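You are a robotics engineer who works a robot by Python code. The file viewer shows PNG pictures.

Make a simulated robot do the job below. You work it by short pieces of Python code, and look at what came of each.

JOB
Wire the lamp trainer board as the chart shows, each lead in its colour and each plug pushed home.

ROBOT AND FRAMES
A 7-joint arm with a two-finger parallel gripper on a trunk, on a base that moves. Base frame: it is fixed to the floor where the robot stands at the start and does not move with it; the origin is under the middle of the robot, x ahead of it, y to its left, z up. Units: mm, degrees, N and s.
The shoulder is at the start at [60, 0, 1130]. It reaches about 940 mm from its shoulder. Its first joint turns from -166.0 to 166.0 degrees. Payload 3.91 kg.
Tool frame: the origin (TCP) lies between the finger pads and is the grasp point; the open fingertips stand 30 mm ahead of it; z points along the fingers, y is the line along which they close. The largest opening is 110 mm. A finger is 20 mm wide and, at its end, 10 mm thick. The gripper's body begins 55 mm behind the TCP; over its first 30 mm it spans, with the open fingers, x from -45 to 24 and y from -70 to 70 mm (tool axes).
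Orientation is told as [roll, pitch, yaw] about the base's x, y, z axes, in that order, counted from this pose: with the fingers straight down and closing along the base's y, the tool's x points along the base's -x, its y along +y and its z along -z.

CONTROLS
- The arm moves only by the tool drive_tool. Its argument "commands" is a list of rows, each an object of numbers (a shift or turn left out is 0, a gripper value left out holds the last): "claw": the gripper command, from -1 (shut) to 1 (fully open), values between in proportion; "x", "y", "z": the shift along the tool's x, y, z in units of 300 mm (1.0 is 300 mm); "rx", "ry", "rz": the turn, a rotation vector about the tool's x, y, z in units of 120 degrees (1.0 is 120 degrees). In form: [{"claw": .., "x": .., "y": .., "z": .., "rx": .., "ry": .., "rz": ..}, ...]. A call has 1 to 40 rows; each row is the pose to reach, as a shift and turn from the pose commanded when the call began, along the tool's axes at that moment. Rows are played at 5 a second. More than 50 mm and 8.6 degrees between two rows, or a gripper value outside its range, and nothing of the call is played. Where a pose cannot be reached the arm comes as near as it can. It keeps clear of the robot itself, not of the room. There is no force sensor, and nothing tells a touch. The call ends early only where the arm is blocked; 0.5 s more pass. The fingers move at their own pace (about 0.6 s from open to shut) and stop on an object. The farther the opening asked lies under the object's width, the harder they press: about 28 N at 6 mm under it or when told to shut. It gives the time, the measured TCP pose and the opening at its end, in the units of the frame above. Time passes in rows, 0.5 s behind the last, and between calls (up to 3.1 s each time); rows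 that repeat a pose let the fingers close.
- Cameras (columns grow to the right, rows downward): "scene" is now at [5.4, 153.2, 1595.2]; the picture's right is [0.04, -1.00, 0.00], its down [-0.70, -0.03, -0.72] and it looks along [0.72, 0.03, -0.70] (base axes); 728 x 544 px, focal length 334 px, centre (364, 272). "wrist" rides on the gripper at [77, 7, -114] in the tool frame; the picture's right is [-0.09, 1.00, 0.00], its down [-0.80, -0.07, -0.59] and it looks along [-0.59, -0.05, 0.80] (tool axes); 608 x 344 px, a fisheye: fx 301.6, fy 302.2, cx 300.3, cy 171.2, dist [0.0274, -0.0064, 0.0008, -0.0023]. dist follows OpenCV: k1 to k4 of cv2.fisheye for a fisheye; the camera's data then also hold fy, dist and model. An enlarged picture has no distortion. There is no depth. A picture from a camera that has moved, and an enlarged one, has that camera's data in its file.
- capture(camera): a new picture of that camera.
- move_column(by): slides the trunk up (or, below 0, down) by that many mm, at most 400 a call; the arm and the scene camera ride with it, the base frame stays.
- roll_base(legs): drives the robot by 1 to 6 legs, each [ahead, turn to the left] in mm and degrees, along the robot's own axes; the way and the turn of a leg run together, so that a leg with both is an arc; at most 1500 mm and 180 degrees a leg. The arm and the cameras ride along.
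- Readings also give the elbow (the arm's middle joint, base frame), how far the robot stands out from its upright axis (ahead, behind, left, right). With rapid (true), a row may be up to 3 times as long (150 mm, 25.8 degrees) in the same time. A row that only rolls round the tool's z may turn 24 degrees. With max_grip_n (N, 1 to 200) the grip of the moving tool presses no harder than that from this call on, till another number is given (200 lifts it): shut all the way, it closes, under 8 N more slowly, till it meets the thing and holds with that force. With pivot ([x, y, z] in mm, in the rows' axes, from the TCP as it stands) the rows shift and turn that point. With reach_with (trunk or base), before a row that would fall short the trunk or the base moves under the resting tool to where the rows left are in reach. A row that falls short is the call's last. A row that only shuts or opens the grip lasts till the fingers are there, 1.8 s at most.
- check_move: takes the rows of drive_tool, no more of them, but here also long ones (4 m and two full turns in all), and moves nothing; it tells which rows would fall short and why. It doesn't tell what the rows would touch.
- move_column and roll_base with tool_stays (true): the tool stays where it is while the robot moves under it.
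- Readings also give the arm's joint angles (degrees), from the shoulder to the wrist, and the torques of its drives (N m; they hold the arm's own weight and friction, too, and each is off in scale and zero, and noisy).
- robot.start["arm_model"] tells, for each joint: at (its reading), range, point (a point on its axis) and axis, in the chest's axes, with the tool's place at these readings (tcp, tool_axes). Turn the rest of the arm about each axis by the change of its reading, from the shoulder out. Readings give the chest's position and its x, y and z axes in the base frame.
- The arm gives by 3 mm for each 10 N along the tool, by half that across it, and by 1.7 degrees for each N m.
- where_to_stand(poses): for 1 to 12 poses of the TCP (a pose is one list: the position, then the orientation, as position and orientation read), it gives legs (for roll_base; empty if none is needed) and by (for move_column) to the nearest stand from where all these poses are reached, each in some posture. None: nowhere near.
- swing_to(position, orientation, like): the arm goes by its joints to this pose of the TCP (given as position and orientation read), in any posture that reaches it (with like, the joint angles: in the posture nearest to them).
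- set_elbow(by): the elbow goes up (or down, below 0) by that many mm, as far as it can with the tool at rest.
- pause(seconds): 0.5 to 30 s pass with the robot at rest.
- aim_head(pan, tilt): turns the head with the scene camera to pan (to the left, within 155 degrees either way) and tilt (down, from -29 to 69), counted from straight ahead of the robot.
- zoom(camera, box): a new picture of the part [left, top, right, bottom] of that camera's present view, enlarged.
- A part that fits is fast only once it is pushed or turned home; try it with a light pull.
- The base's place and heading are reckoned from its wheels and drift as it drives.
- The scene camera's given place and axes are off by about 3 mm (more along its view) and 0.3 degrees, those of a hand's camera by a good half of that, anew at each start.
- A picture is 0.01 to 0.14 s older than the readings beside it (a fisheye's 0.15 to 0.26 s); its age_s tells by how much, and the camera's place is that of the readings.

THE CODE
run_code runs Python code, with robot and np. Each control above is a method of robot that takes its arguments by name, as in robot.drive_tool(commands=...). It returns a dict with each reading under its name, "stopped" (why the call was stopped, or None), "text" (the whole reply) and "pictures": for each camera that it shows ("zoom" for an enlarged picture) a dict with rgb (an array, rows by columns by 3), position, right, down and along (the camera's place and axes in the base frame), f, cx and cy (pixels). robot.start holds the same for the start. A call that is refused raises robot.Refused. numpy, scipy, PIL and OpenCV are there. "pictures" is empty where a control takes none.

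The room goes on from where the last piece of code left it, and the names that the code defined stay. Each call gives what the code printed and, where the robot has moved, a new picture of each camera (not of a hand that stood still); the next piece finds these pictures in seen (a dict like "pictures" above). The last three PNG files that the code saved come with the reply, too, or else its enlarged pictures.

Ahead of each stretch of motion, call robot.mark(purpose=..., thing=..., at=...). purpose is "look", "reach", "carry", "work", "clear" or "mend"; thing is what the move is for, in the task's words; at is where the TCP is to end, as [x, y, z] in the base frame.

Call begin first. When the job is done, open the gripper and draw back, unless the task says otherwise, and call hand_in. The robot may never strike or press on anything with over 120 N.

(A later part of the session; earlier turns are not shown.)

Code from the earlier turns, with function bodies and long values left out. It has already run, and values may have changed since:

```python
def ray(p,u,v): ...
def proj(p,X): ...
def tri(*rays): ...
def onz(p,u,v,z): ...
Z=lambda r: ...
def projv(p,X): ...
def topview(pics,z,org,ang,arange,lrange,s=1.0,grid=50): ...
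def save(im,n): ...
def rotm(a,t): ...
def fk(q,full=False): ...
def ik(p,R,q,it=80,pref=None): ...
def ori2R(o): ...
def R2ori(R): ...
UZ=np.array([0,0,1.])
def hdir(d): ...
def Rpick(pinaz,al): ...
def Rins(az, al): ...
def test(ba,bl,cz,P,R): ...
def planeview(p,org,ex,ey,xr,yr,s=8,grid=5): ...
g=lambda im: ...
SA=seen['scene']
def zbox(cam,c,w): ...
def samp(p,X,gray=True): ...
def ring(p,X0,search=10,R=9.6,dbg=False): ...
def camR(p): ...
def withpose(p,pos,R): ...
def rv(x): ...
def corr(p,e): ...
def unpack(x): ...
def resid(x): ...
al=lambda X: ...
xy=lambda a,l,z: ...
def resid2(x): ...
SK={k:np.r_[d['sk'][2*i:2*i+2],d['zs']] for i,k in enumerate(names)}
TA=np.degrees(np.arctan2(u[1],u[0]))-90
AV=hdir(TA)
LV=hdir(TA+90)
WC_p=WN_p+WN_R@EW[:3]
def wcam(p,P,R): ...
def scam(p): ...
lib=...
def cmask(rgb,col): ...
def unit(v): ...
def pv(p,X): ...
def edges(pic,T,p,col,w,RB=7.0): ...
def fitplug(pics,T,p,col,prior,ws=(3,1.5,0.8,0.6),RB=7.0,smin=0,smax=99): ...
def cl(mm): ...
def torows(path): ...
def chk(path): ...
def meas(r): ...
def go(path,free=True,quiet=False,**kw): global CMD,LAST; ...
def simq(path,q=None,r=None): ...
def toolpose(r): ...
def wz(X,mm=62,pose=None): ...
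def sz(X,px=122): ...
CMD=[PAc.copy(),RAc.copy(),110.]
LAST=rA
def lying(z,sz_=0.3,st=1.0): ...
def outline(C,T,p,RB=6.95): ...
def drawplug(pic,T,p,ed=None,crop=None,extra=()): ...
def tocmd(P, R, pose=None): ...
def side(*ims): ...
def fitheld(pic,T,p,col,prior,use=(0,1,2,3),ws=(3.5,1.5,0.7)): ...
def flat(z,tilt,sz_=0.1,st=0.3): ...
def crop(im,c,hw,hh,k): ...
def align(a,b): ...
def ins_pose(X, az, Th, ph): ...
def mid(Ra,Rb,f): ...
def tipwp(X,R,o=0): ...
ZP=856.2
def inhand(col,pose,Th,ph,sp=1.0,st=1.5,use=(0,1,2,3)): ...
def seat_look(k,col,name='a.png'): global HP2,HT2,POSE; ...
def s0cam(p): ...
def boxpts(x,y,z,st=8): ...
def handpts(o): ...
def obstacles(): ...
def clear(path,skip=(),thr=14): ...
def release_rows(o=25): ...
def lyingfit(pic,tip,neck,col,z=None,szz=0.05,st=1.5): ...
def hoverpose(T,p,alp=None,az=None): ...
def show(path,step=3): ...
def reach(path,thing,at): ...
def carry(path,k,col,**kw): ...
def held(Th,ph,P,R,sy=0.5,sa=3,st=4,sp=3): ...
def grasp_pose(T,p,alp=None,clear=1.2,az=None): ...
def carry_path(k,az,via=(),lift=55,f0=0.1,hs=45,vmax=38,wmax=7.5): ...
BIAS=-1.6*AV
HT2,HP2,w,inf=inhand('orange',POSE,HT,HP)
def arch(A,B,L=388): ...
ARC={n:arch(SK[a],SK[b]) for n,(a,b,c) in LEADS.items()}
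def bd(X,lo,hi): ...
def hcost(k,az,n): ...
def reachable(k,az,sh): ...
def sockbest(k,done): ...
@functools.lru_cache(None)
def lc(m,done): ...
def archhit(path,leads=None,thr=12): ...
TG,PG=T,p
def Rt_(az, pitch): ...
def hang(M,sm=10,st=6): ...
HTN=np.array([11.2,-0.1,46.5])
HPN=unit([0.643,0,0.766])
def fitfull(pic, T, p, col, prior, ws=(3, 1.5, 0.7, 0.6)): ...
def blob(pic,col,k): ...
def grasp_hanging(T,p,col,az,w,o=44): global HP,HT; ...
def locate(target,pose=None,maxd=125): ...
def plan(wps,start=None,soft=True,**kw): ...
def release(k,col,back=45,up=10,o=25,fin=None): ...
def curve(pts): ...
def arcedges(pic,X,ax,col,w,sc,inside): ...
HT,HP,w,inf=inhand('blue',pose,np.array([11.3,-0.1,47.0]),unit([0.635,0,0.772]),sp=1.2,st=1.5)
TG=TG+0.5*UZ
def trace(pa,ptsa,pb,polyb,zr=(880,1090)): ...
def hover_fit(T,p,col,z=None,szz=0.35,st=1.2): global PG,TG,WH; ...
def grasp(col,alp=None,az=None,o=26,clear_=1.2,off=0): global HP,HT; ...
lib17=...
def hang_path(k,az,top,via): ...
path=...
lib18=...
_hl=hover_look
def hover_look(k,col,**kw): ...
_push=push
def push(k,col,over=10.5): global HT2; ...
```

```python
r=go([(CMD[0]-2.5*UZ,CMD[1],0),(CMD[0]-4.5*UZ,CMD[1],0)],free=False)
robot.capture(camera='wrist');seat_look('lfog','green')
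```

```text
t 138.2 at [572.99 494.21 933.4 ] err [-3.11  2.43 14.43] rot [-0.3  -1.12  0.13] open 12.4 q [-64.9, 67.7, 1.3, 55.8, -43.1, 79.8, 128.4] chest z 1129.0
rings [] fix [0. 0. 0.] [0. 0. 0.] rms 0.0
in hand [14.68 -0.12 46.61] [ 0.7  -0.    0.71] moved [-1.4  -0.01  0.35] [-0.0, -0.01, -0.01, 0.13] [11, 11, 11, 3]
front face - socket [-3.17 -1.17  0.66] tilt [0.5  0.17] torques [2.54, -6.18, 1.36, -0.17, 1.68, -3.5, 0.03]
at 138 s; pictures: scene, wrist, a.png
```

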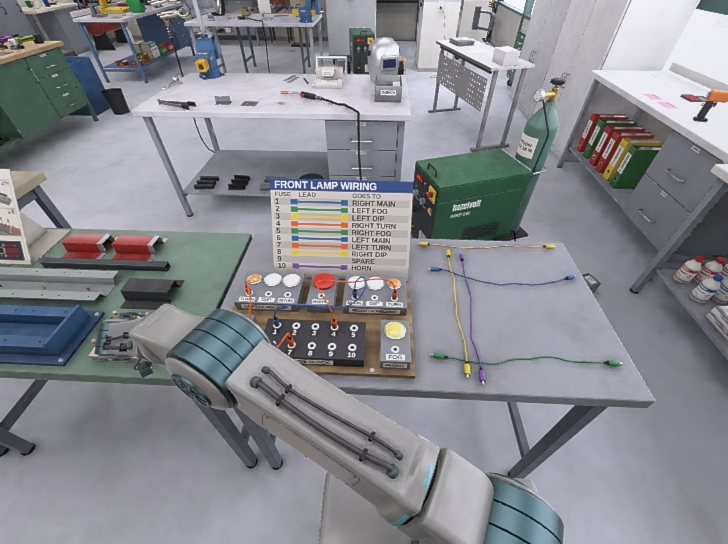

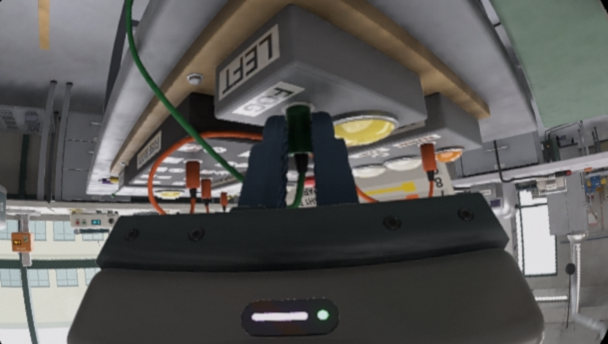

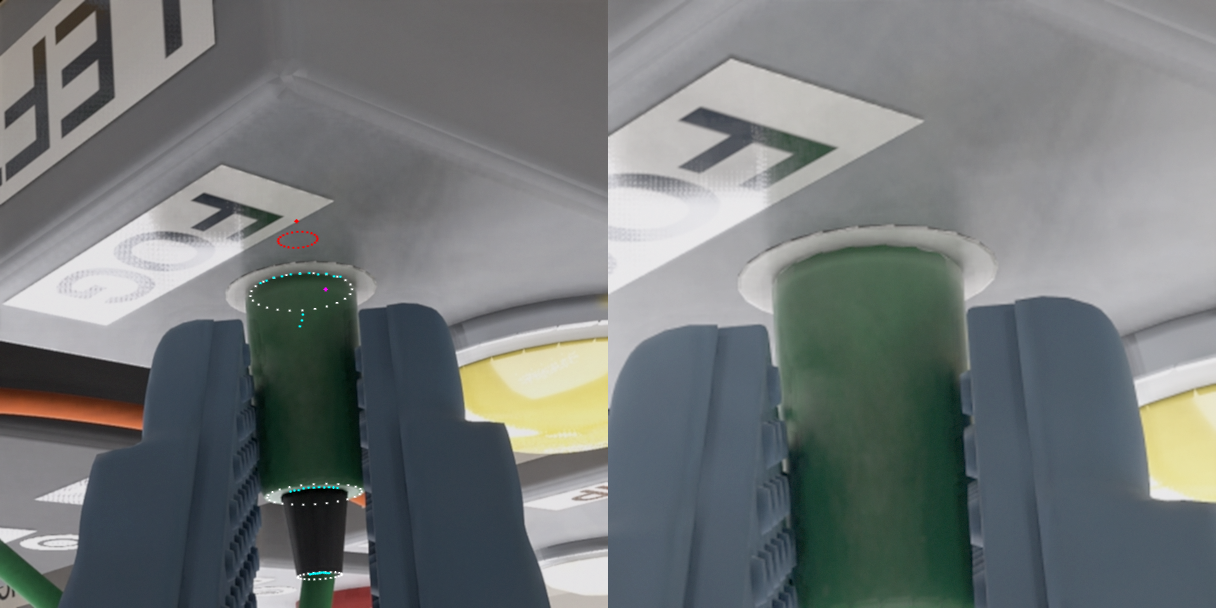

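```python
src=lib[lib.index('def go('):lib.index('def simq')].replace('np.linalg.norm(e)>15','np.linalg.norm(e)>(15 if free else 24)');exec(src)
release('lfog','green')
wv=wcam(robot.capture(camera='wrist')['pictures']['wrist'],*toolpose(LAST))
# where the cable crosses the table's edge
m=cmask(wv['rgb'],'green');
for row in(2,20,40,60,80):
    xs=np.where(m[row,80:260])[0]+80
    if len(xs):
        o_,d_=ray(wv,xs.mean()+.5,row+.5);print(row,xs.mean(),al(o_+d_*(497-o_@AV)/(d_@AV)),al(o_+d_*(849-o_[2])/d_[2]))
```

```text
t 140.3 at [552.61 513.17 976.9 ] err [-1.56 -0.64  0.46] rot [0.09 0.18 0.2 ] open 25.5 q [-66.6, 65.2, 1.9, 52.7, -41.0, 84.9, 125.7] chest z 1129.8
rings [('f6', 9.58, 60)] fix [ 3.07  3.23 -2.08] [ 0.02 -0.02  0.04] rms 0.66
seated: face - socket [ 0.09 -0.11 -0.59] tilt [-0.43  0.88] [-0.02, -0.04, 0.09, 0.06]
2 159.0 [497.   431.56 845.36] [496.19 435.71 849.  ]
20 161.5 [497.   452.8  878.13] [505.11 415.93 849.  ]
40 170.5 [497.   482.89 912.87] [521.46 392.46 849.  ]
60 185.5 [497.   510.43 939.92] [546.2  366.74 849.  ]
80 202.5 [497.   529.74 958.04] [578.57 335.94 849.  ]
at 140 s; pictures: scene, wrist, a.png
```

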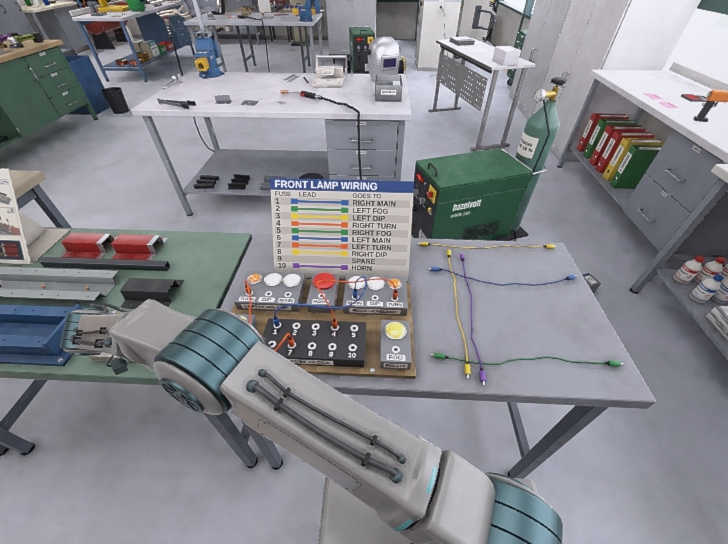

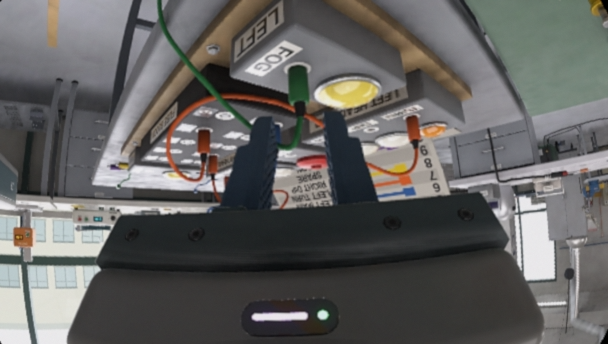

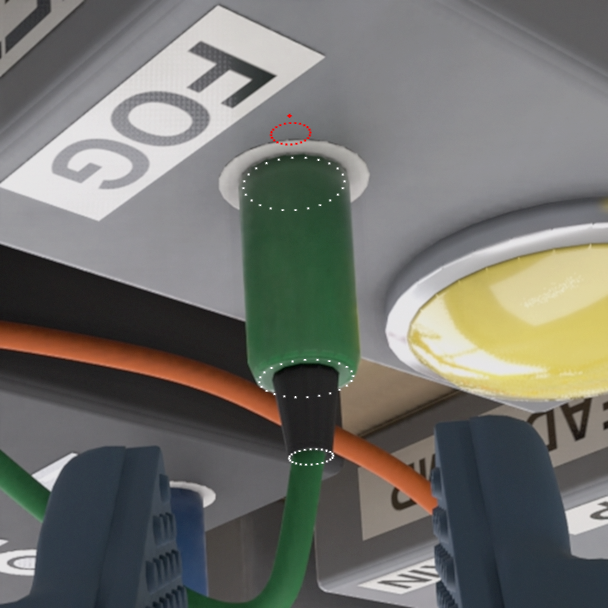

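```python
sa=scam(SA)
print('feet',al(onz(sa,276,466,0)),al(onz(sa,251,464,0)),'leg at z600',al(onz(sa,255,422,600)),al(onz(sa,250,412,600)))
M_=xy(497,436,597);az=-5
G,RG=ins_pose(M_-22.5*UZ,az,HTN,HPN);H=G-50*RG[:,2]-15*hdir(TA+az);R1=CMD[1]
wps=[(xy(465,505,975),mid(R1,RG,0.3),34),(xy(415,460,870),mid(R1,RG,0.8),44),(H,RG,44)]
path=plan(wps);clear(path);show(path+plan([(G,RG,44)],start=path[-1]))
```

```text
feet [563.39 525.84   0.  ] [565.75 635.67   0.  ] leg at z600 [516.83 463.97 600.  ] [545.15 487.31 600.  ]
close: {}
20 rows: every row is in reach
[[ -73.   61.   -4.   62.  -37.   79.  126.    0.]
 [ -86.   52.  -10.   90.  -40.   56.  130.    0.]
 [ -95.   63.  -20.   98.  -43.   33.  135.    0.]
 [-101.   80.  -29.   92.  -32.   21.  132.    0.]
 [-103.   89.  -33.   87.  -21.   17.  125.    0.]
 [-100.   93.  -35.   82.  -14.   16.  119.    0.]
 [ -98.   96.  -36.   79.  -10.   15.  115.    0.]]
at 140 s; pictures: scene, wrist
```

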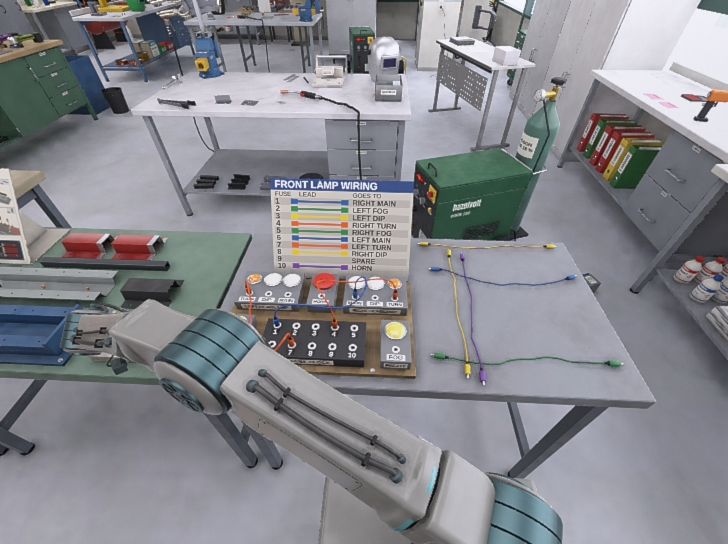

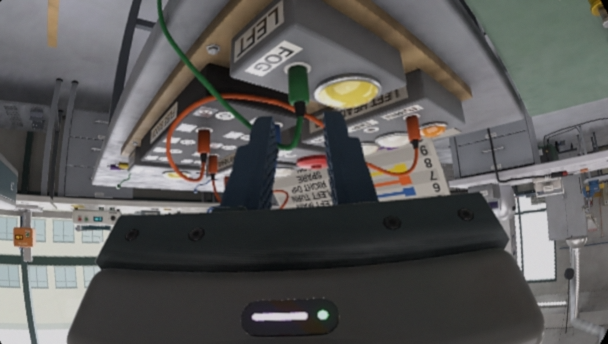

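```python
r=reach(path,'green lead, hanging plug',G)
lib19=r'''
def hang_look(M,col,n=3):
    global WH,TG,PG
    res=[]
    robot.capture(camera='wrist')
    w=wz(M,130);o_,d_=ray(w,*blob(w,col,25));M1=o_+d_*((M-o_)@d_)
    for i in range(n):
        robot.capture(camera='wrist');w=wz(M1,74)
        o_,d_=ray(w,*blob(w,col,41));M1=o_+d_*((M1-o_)@d_)
        T,p,inf=fitplug([w],M1-22.5*UZ,-UZ,col,hang(M1,20,2),ws=(4,2,1))
        T,p,inf=fitfull(w,T,p,col,hang(T-22.5*p,8,6));M1=T-22.5*p;res.append((T,p));print(al(M1),al(p),inf['res'],inf['n'])
    WH=w;TG=np.mean([a for a,b in res],0);PG=unit(np.mean([b for a,b in res],0))
    save(side(drawplug(w,T,p,inf['ed'][0]),drawplug(sz(M1,60),T,p)),'a.png')
'''
exec(lib19);hang_look(M_,'green')
```

```text
t 143.7 at [428.74 441.48 653.4 ] err [-0.06 -0.59 -2.21] rot [-0.03 -0.39  0.09] open 44.6 q [-81.8, 82.5, -5.2, 86.0, -77.3, 36.1, 160.5] chest z 1133.3
[493.08 414.88 604.05] [-0.01  0.03 -1.  ] [0.01, -0.02, 0.03, 0.02] [11, 11, 11, 58]
[492.91 414.91 604.14] [-0.01  0.03 -1.  ] [0.02, -0.02, 0.0, 0.02] [11, 11, 11, 58]
[492.8  414.93 604.2 ] [-0.    0.03 -1.  ] [0.0, -0.01, 0.02, 0.02] [11, 11, 11, 58]
at 144 s; pictures: scene, wrist, a.png
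```

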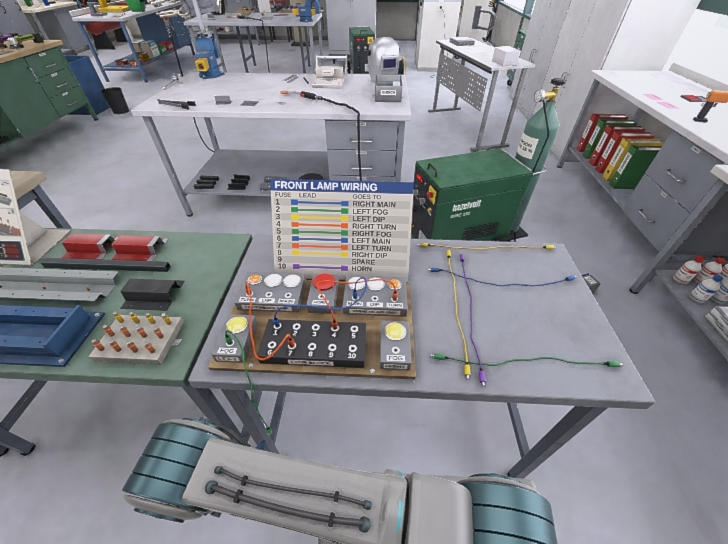

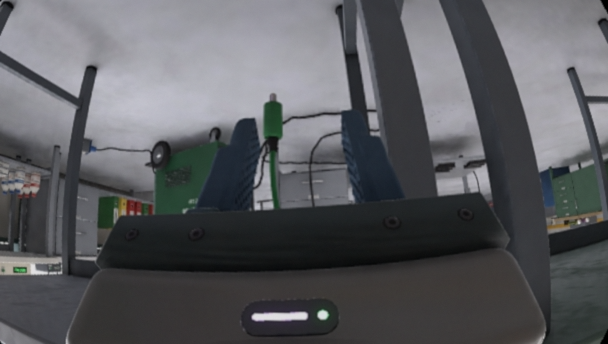

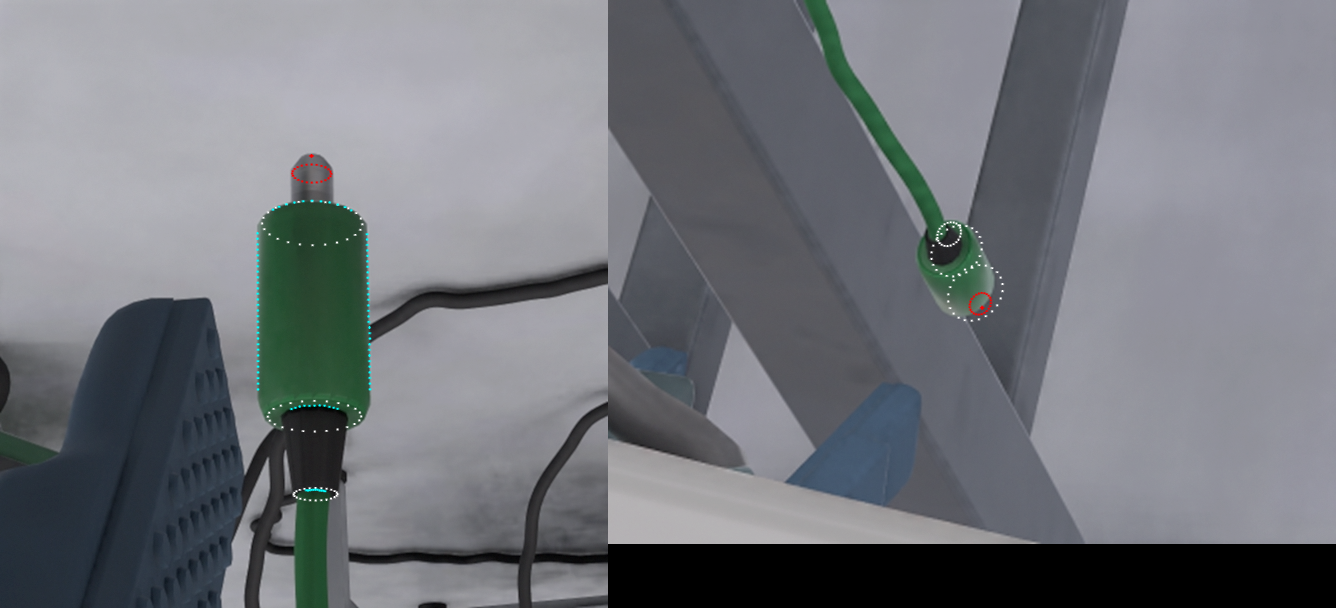

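```python
lib20=r'''
def carry_path(k,az,via=(),lift=55,f0=0.1,hs=45,vmax=38,wmax=7.5,back=0):
    S=SK[k]+BIAS;tip0=CMD[0]+CMD[1]@HT;Ph,Rh=ins_pose(S+8*UZ,az,HT,HP)
    w=[tipwp(tip0+lift*UZ,mid(CMD[1],Rh,f0))] if lift else []
    w+=[tipwp(X,mid(CMD[1],Rh,f)) for X,f in via]+[tipwp(S+hs*UZ-back*hdir(TA+az),Rh),(Ph,Rh,0)]
    return plan(w,vmax=vmax,wmax=wmax)
'''
exec(lib20);BIAS=-2.3*AV-0.8*LV+0.3*UZ
grasp_hanging(TG,PG,'green',-5,WH)
path=carry_path('f2',28,via=[(xy(462,415,650),0.0),(xy(450,385,840),0.3),(xy(470,345,990),0.7),(xy(570,300,1000),1.0)],lift=0,hs=42,back=24);clear(path);archhit(path,thr=5);show(path)
```

```text
t 145.7 at [474.67 417.65 627.5 ] err [1.68 0.9  0.31] rot [-0.14  0.19  0.07] open 12.5 q [-79.7, 86.0, -10.4, 86.0, -84.4, 28.6, 168.1] chest z 1133.4
in hand [13.43 -0.09 45.38] [0.63 0.   0.78] moved [0.13 0.01 0.18] [0.01, -0.02, 0.03, -0.19] [11, 11, 11, 3]
close: {}
arches: {} of 22
22 rows: every row is in reach
[[ -83.   85.  -13.   88.  -82.   27.  168.    0.]
 [-100.   76.  -30.  102.  -60.   12.  155.    0.]
 [-110.   65.  -42.  117.  -37.    3.  126.    0.]
 [-115.   48.  -51.  128.  -35.    2.  107.    0.]
 [-119.   31.  -63.  135.  -44.    1.   91.    0.]
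 [ -92.   27.  -54.  133.  -50.  -11.   73.    0.]
 [ -76.   41.  -43.  124.  -40.  -19.   66.    0.]
 [ -71.   43.  -37.  121.  -33.  -19.   58.    0.]]
at 146 s; pictures: scene, wrist, a.png
```

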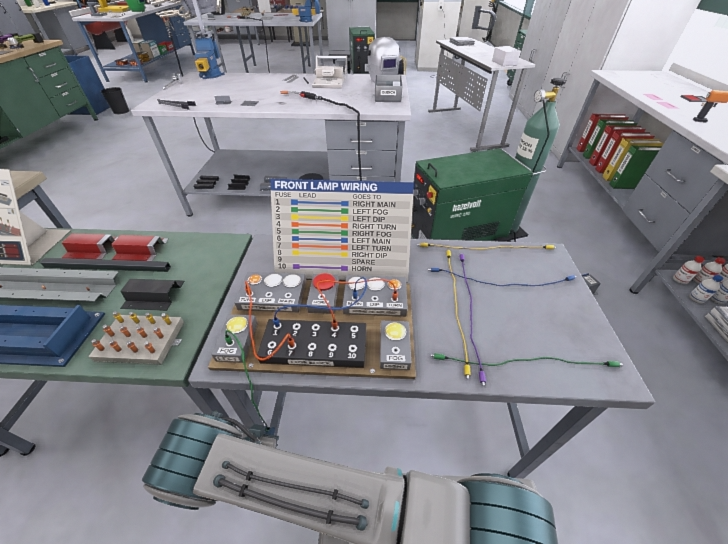

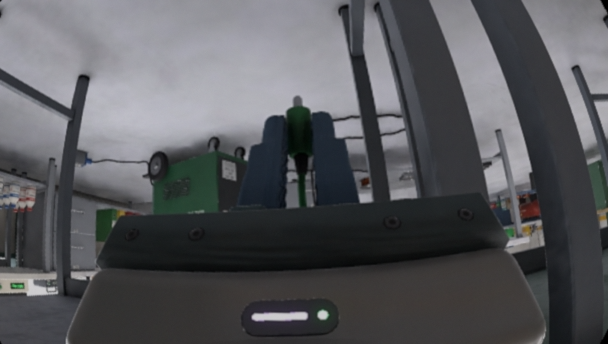

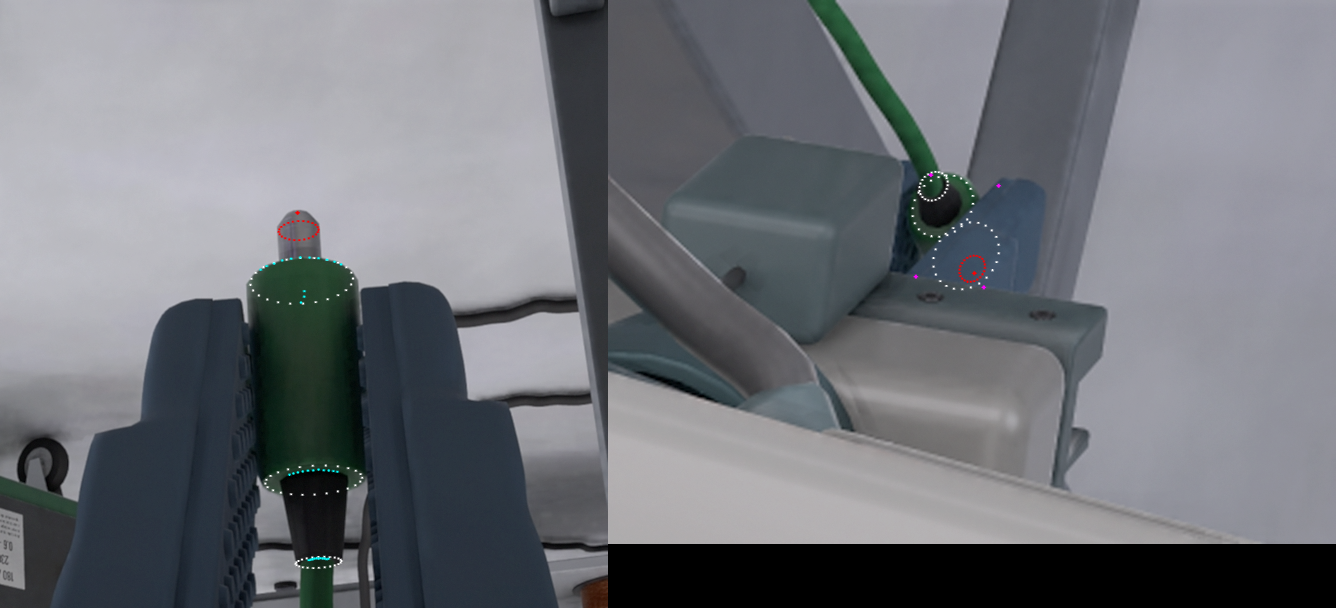

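```python
path=carry_path('f2',28,via=[(xy(463,415,655),0.0),(xy(458,415,840),0.0),(xy(485,395,990),0.15),(xy(580,315,1005),0.85)],lift=0,hs=42,back=24);clear(path);archhit(path,thr=5);show(path)
carry(path,'f2','green')
```

```text
close: {}
arches: {} of 22
22 rows: every row is in reach
[[ -83.   85.  -13.   88.  -82.   27.  168.    0.]
 [ -97.   75.  -27.  101.  -59.   16.  154.    0.]
 [-102.   60.  -34.  110.  -40.   16.  129.    0.]
 [-103.   44.  -36.  115.  -39.   23.  117.    0.]
 [ -98.   28.  -36.  122.  -51.   23.  109.    0.]
 [ -97.   30.  -59.  129.  -69.   -9.  100.    0.]
 [ -83.   45.  -51.  124.  -49.  -24.   78.    0.]
 [ -76.   45.  -43.  121.  -41.  -21.   68.    0.]]
t 150.6 at [631.53 314.28 951.8 ] err [-0.21 -1.21  1.02] rot [-0.05 -0.07  0.13] open 12.5 q [-27.1, 36.6, 16.1, 121.4, -135.8, 22.4, 141.9] chest z 1129.3
rings [('f2', 9.52, 60), ('f3', 9.52, 60), ('f6', 9.52, 60), ('horn', 9.45, 60)] fix [ 3.01  0.55 -1.33] [-0.    0.18 -0.35] rms 0.71
in hand [13.12 -0.09 45.74] [0.63 0.   0.78] moved [-0.3   0.    0.37] [0.01, 0.02, -0.1, -0.11] [11, 11, 10, 2]
tip - socket [ 0.85 -1.34  7.85] tilt [0.02 0.02]
at 151 s; pictures: scene, wrist, a.png
```

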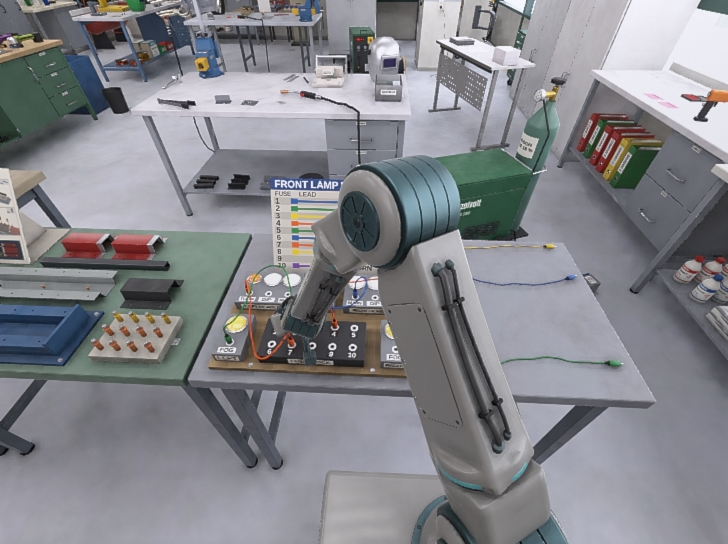

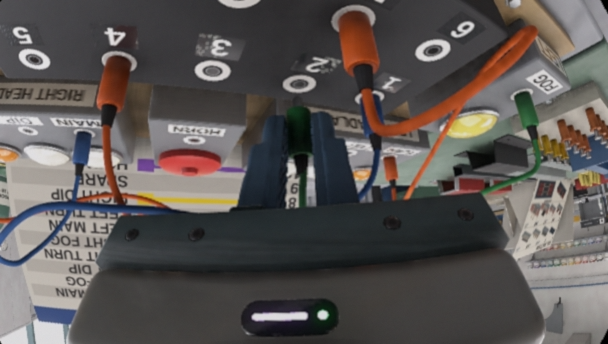

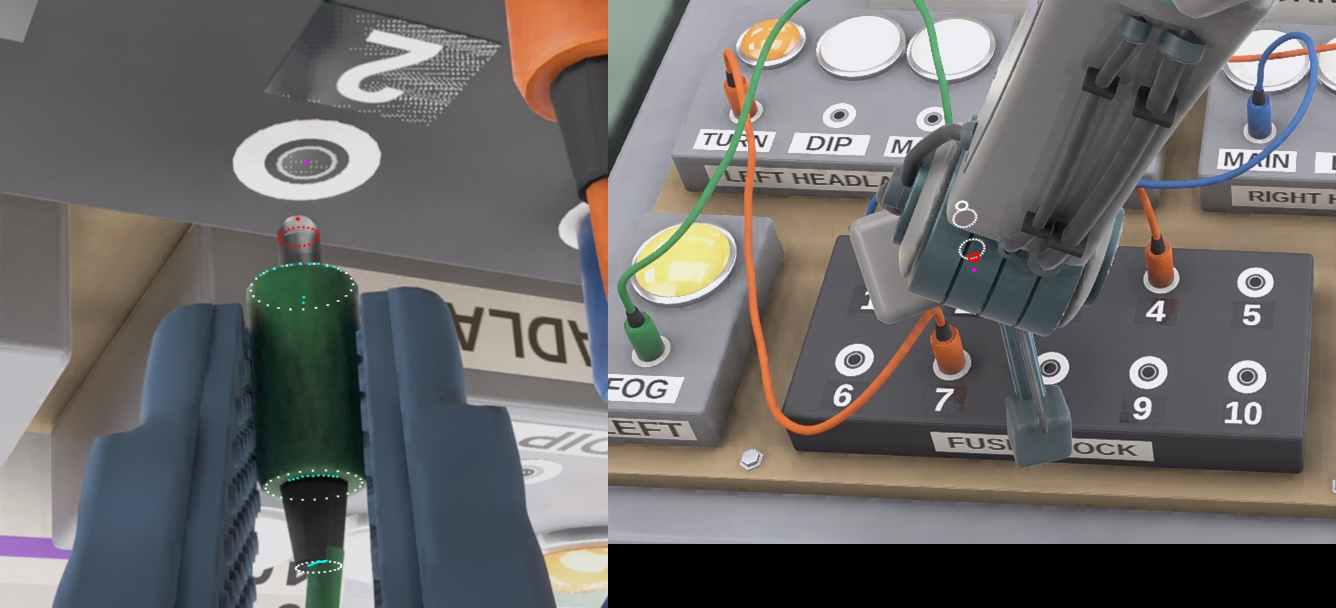

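```python
push('f2','green',11.5)
```

```text
t 152.3 at [632.53 315.6  932.  ] err [ 1.23 -1.09 10.06] rot [ 0.51 -1.23  0.13] open 12.5 q [-26.2, 40.1, 17.5, 121.1, -140.1, 26.6, 145.2] chest z 1130.3
rings [('f3', 9.51, 60), ('f6', 9.54, 60), ('f8', 9.49, 60), ('f9', 9.49, 60), ('horn', 9.46, 60)] fix [1.38 0.85 0.12] [-0.28  0.41 -0.09] rms 0.8
in hand [12.9  -0.1  45.86] [ 0.62 -0.    0.78] moved [-0.45 -0.04  0.67] [0.02, 0.0, -0.01, 0.14] [10, 11, 11, 2]
front face - socket [ 0.94  0.61 -0.62] tilt [1.18 0.39] torques [-1.06, -3.52, 1.62, 3.18, 0.4, -3.93, -0.08]
at 152 s; pictures: scene, wrist, a.png
```

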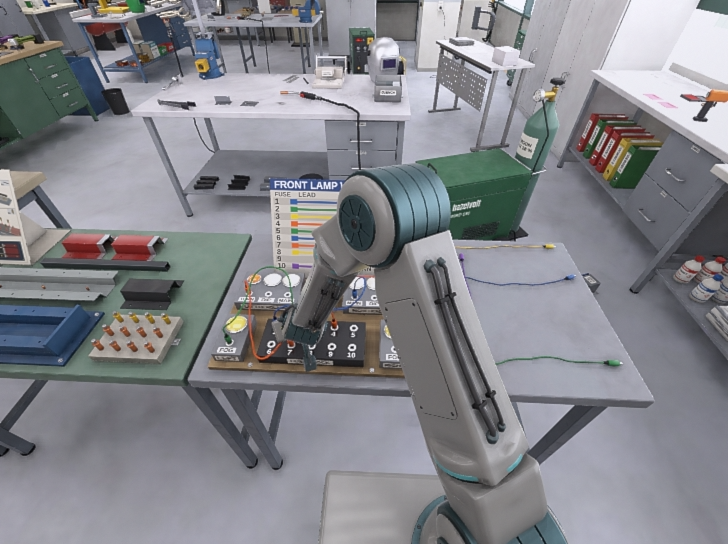

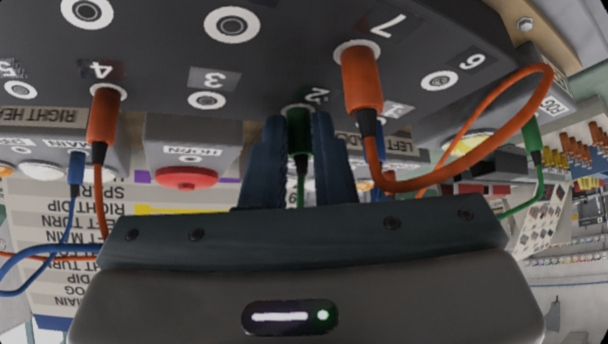

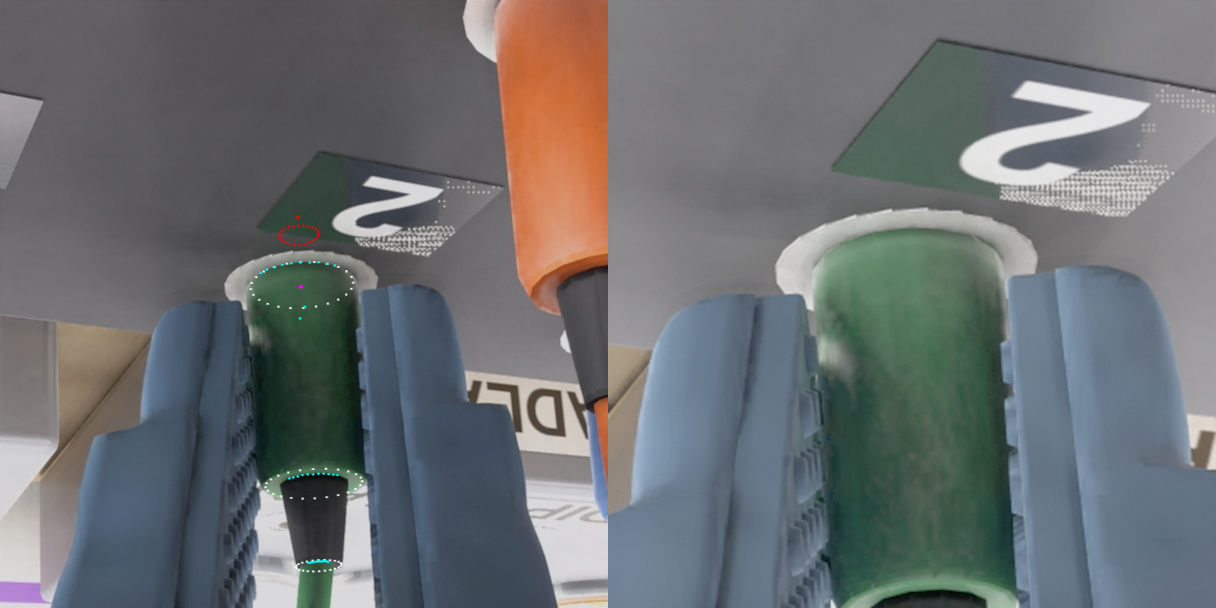

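```python
release('f2','green')
s=sz(xy(680,330,930),170);save(s['rgb'],'b.png')
wv=wcam(seen['wrist'],*locate('f2'))
s2=sz(xy(570,-140,856),100);save(s2['rgb'],'c.png')
```

```text
t 154.3 at [605.49 303.8  976.1 ] err [-0.77  0.43 -1.34] rot [ 0.17  0.06 -0.02] open 24.7 q [-26.7, 30.9, 17.5, 126.7, -133.9, 22.4, 142.0] chest z 1129.4
rings [('f3', 9.53, 60), ('f6', 9.51, 60), ('horn', 9.45, 60)] fix [ 3.18 -0.12  0.39] [0.09 0.01 0.04] rms 0.71
seated: face - socket [ 0.02  0.04 -0.21] tilt [1.19 0.29] [0.1, -0.02, -0.02, 0.04]
rings [('f3', 9.53, 60), ('f6', 9.51, 60), ('horn', 9.45, 60)] fix [ 3.18 -0.12  0.39] [0.09 0.01 0.04] rms 0.71
at 154 s; pictures: scene, wrist, a.png, b.png, c.png
```

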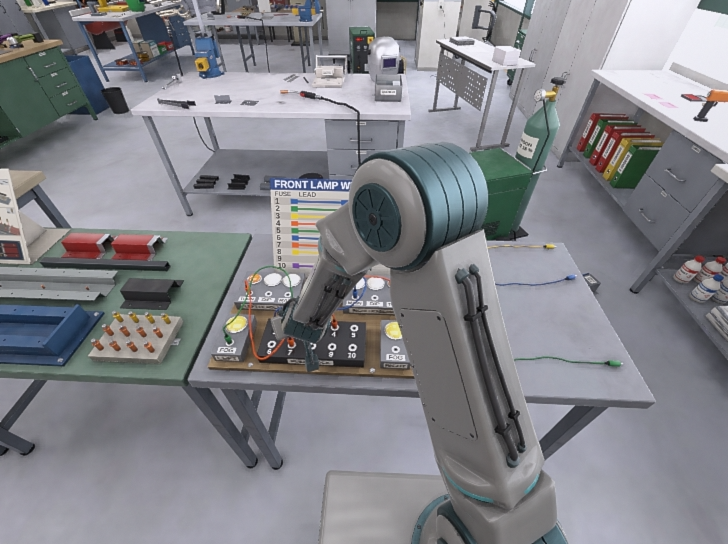

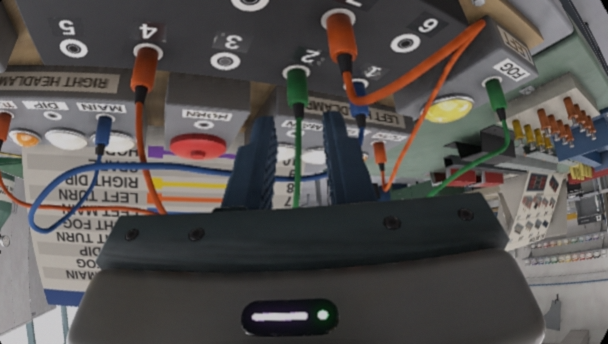

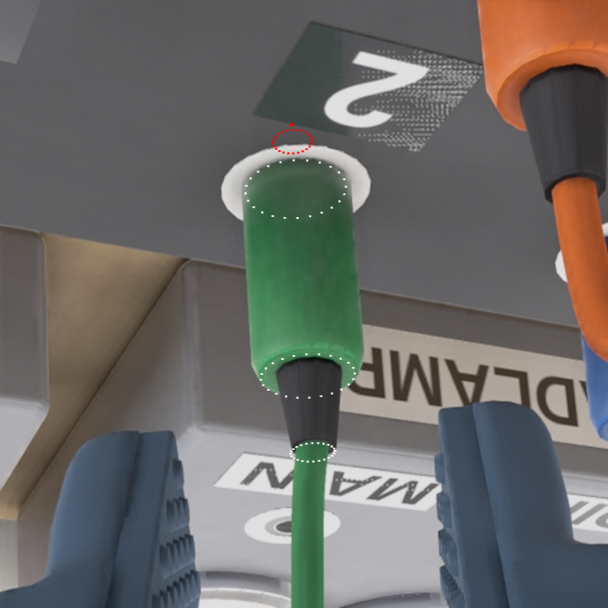

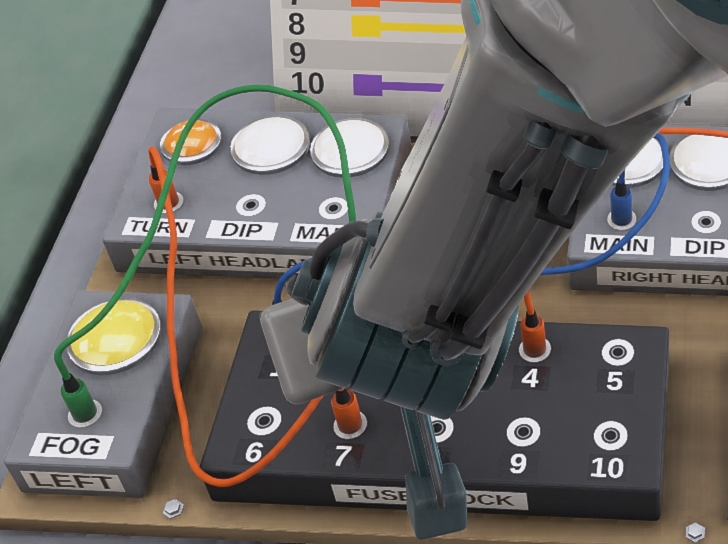

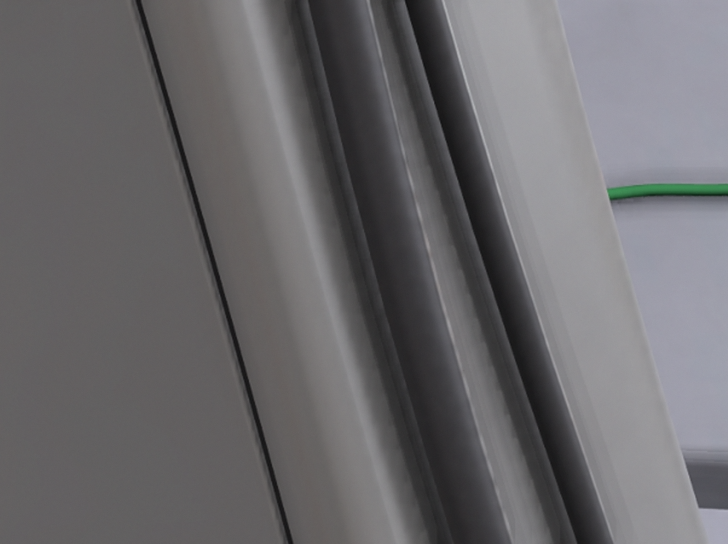

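```python
ARC[2]=curve([(592,480,935),(600,482,965),(645,460,990),(700,430,1030),(700,375,1045),(670,335,1010),(650,325,935)])
To=xy(531.5,-141.5,ZP);po=unit(To-xy(577.1,-142.8,ZP))
H,RG=hoverpose(To,po);R1=CMD[1]
wps=[(xy(570,260,1025),mid(R1,RG,0.12),26),(xy(575,20,1030),mid(R1,RG,0.65),26),(H+35*UZ,RG,26),(H,RG,26)]
path=plan(wps);clear(path);archhit(path);show(path)
r=reach(path,'purple lead, first plug',grasp_pose(To,po)[0])
inf=hover_fit(To,po,'purple')
s=sz(xy(680,280,930),230);save(s['rgb'],'b.png')
```

```text
close: {}
arches: {(7, 'fing'): (0, 0)} of 18
18 rows: every row is in reach
[[-24.  18.  17. 130. -66.  11.  78.   0.]
 [ 14.  21.  43. 125. -18.  33.  24.   0.]
 [ 19.  25.  30. 117.  -8.  58.   6.   0.]
 [ 19.  36.  15. 105. -10.  75.  -2.   0.]
 [ 17.  51.   5.  92. -11.  86.  -4.   0.]
 [ 15.  54.   2.  92. -10.  84.  -5.   0.]]
t 158.9 at [ 584.56 -143.22  919.2 ] err [-0.99 -0.18  0.86] rot [-0.   -0.   -0.07] open 24.7 q [-22.2, 72.0, -56.5, 91.9, -149.6, -91.1, 135.5] chest z 1129.2
hover fit [ 529.29 -141.95  855.41] [-1.    0.05 -0.02] [0.02, 0.03, -0.03, -0.02] [11, 11, 11, 58]
at 159 s; pictures: scene, wrist, a.png, b.png
```

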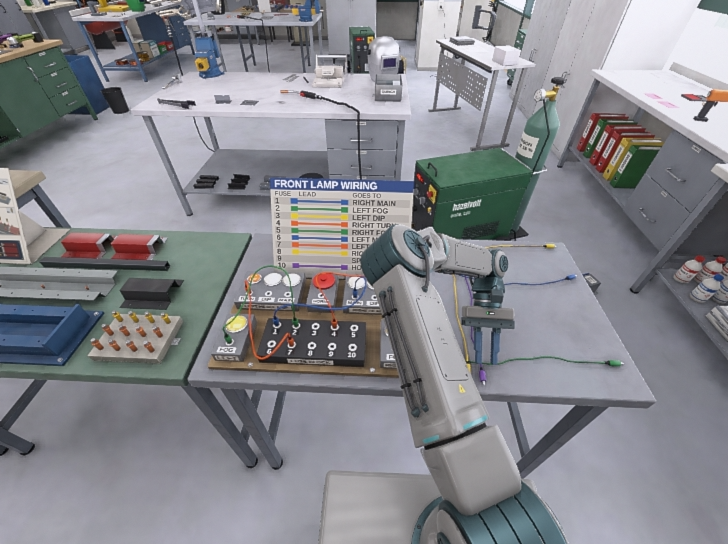

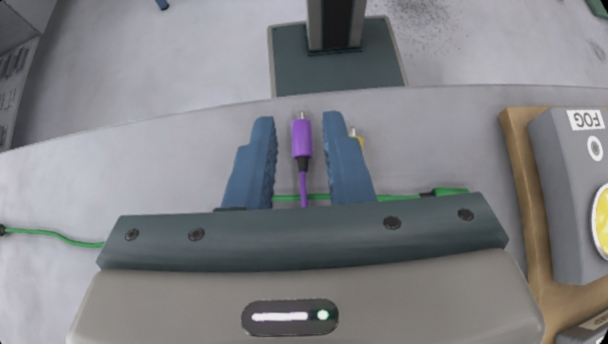

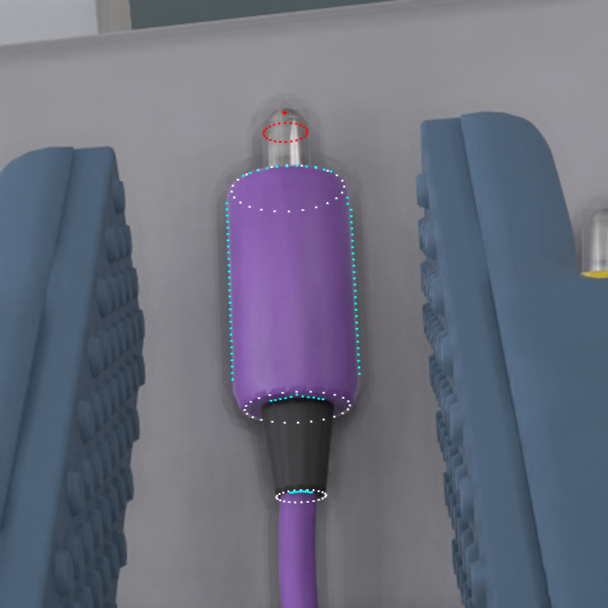

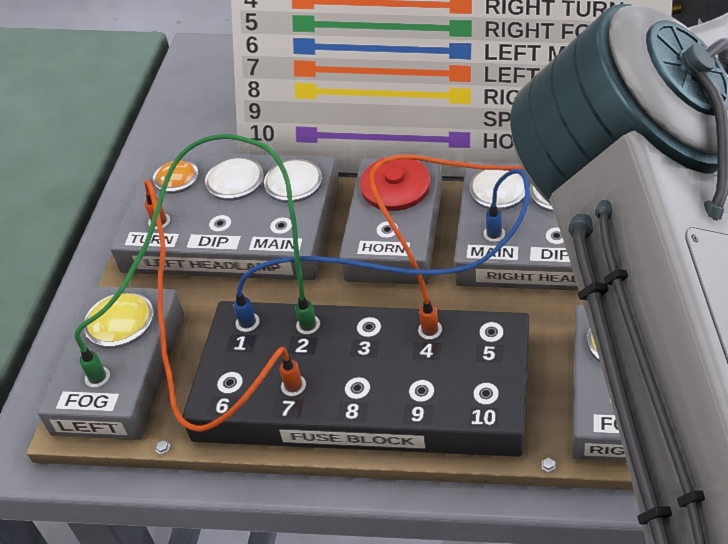

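```python
wv=wcam(seen['wrist'],*toolpose(LAST));Yt=onz(wv,353,129,ZP);print('yellow tip',al(Yt),al(onz(wv,356,139,ZP)))
assert abs(al(Yt)[1]-al(TG)[1])>28.5
grasp('purple',o=21)
path=carry_path('f10',-20,via=[(xy(520,-120,1040),0.3),(xy(510,-30,1110),0.6),(xy(560,120,1020),0.95)],hs=45);clear(path);archhit(path,thr=5);show(path)
```

```text
yellow tip [ 547.6  -107.06  856.2 ] [ 555.13 -106.02  856.2 ]
t 160.5 at [ 573.36 -143.21  877.2 ] err [0.07 0.66 0.82] rot [0.08 0.3  0.27] open 12.7 q [-21.5, 75.7, -54.4, 92.7, -146.5, -87.7, 135.7] chest z 1129.2
in hand [11.92 -0.18 47.1 ] [ 0.63 -0.    0.78] moved [ 0.58 -0.08  0.04] [0.04, 0.01, -0.03, 0.09] [11, 11, 11, 29]
close: {('fing', 'table'): (12.9, 0)}
arches: {} of 22
22 rows: every row is in reach
[[ -24.   77.  -60.   95. -142.  -89.  132.    0.]
 [ -33.   68.  -74.  106. -140.  -88.  126.    0.]
 [ -47.   56.  -91.  115. -140.  -86.  127.    0.]
 [ -73.   56. -115.  127. -133.  -84.  134.    0.]
 [ -93.   69. -117.  137. -115.  -74.  147.    0.]
 [-107.   78. -102.  139.  -98.  -54.  164.    0.]
 [-106.   73.  -82.  134.  -91.  -34.  171.    0.]
 [ -99.   58.  -66.  134.  -91.  -13.  167.    0.]]
at 161 s; pictures: scene, wrist, a.png
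```

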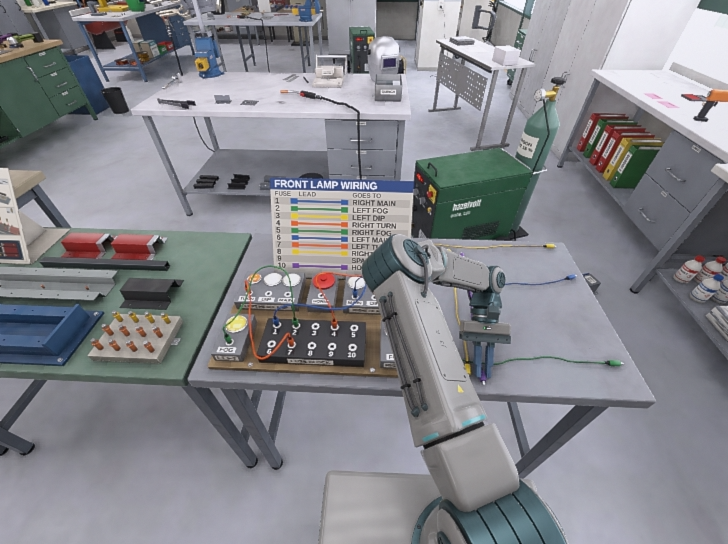

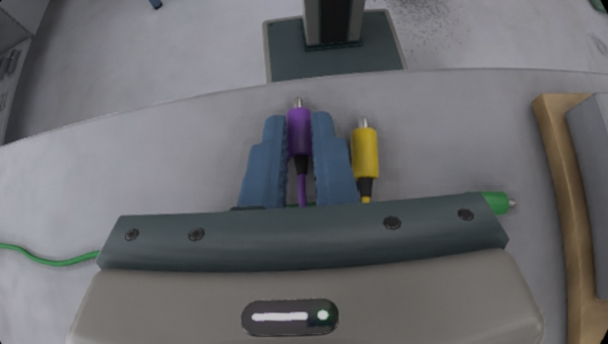

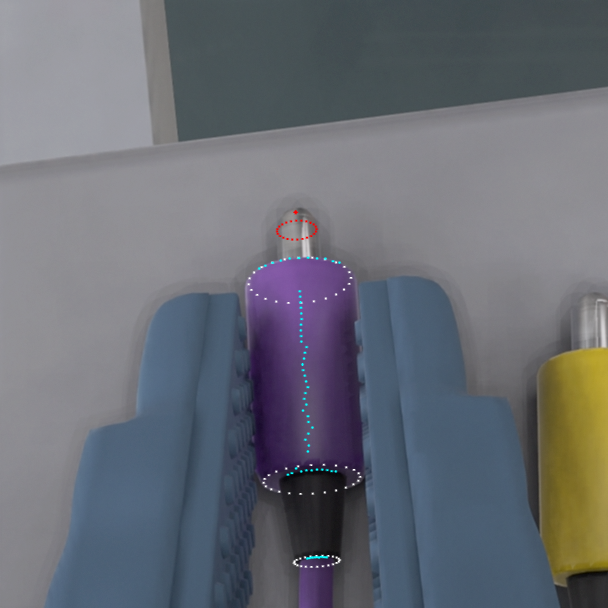

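```python
def Rl(az,pitch,roll): return rotm(AV,np.radians(roll))@Rt_(az,pitch)
print(al(Rl(0,0,25)[:,2]))
def elb(qs,r=None):
    r=r or LAST;C=np.array(r['chest position']);Rc=np.array(r['chest axes']).T
    return np.array([al(C+Rc@fk(q[:7],True)[2][3]) for q in qs])
tip0=CMD[0]+CMD[1]@HT;S=SK['f10']+BIAS
for az,ro in((15,28),(30,28)):
    Ph,Rh=ins_pose(S+8*UZ,az,HT,HP)
    wps=[tipwp(tip0+55*UZ,Rl(-6,-45,4)),tipwp(xy(525,-100,1030),Rl(-5,-22,ro*0.8)),tipwp(xy(525,0,1100),Rl(az*0.3,5,ro)),tipwp(xy(565,130,1020),Rl(az*0.9,32,ro*0.55)),tipwp(S+45*UZ,Rh),(Ph,Rh,0)]
    path=plan(wps,vmax=38,wmax=7.5);clear(path);archhit(path,thr=5);chk(path);qs=simq(path);print(np.hstack([qs,elb(qs)])[::2].round(0))
```

```text
[ 0.    0.42 -0.91]
close: {('fing', 'table'): (13.2, 0)}
arches: {} of 21
21 rows: would fall short: row 15 (row 15: joint 4 at its end (1 is at the shoulder); short by 25.0 mm and 4.0 degrees; another posture of the arm reaches the last pose; with reach_with the robot looks for a place from which the rows are in reach)
[[ -23.   77.  -59.   94. -143.  -90.  132.    0.  554.   98. 1195.]
 [ -24.   70.  -65.   99. -141.  -93.  126.    0.  541.   96. 1246.]
 [ -26.   55.  -68.  107. -141.  -93.  121.    0.  500.   86. 1335.]
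 [ -30.   39.  -70.  114. -140.  -89.  121.    0.  433.   72. 1415.]
 [ -49.   22.  -81.  123. -138.  -79.  126.    0.  323.   61. 1480.]
 [ -79.   24. -106.  133. -124.  -72.  120.    0.  262.  111. 1480.]
 [ -90.   35. -106.  143. -102.  -63.  110.    0.  231.  182. 1448.]
 [ -96.   36.  -92.  147.  -74.  -46.   95.   15.  209.  198. 1438.]
 [ -93.   42.  -73.  145.  -52.  -34.   83.    0.  216.  239. 1404.]
 [ -88.   47.  -63.  145.  -37.  -35.   72.    0.  240.  263. 1376.]
 [ -84.   45.  -58.  145.  -30.  -34.   64.    0.  258.  251. 1385.]]
close: {('fing', 'table'): (13.4, 0)}
arches: {} of 21
21 rows: would fall short: row 15, 16 (row 15: joint 4 at its end (1 is at the shoulder); short by 19.0 mm and 4.0 degrees; another posture of the arm reaches the last pose; with reach_with the robot looks for a place from which the rows are in reach)
[[ -23.   77.  -59.   94. -143.  -90.  132.    0.  554.   98. 1195.]
 [ -24.   69.  -65.   99. -141.  -93.  125.    0.  540.   96. 1248.]
 [ -26.   55.  -68.  107. -141.  -93.  121.    0.  499.   85. 1338.]
 [ -30.   39.  -70.  114. -140.  -89.  120.    0.  430.   71. 1417.]
 [ -47.   21.  -79.  123. -139.  -79.  124.    0.  323.   57. 1481.]
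 [ -77.   20. -103.  132. -127.  -71.  116.    0.  261.   88. 1489.]
 [ -87.   29. -104.  142. -105.  -63.  100.    0.  241.  146. 1468.]
 [ -86.   24.  -85.  147.  -75.  -46.   75.   14.  244.  131. 1475.]
 [ -80.   32.  -64.  146.  -52.  -38.   59.    0.  268.  180. 1443.]
 [ -72.   38.  -53.  145.  -39.  -41.   49.    0.  301.  206. 1415.]
 [ -66.   36.  -46.  145.  -34.  -40.   42.    0.  319.  191. 1420.]]
at 161 s; pictures: scene, wrist
```

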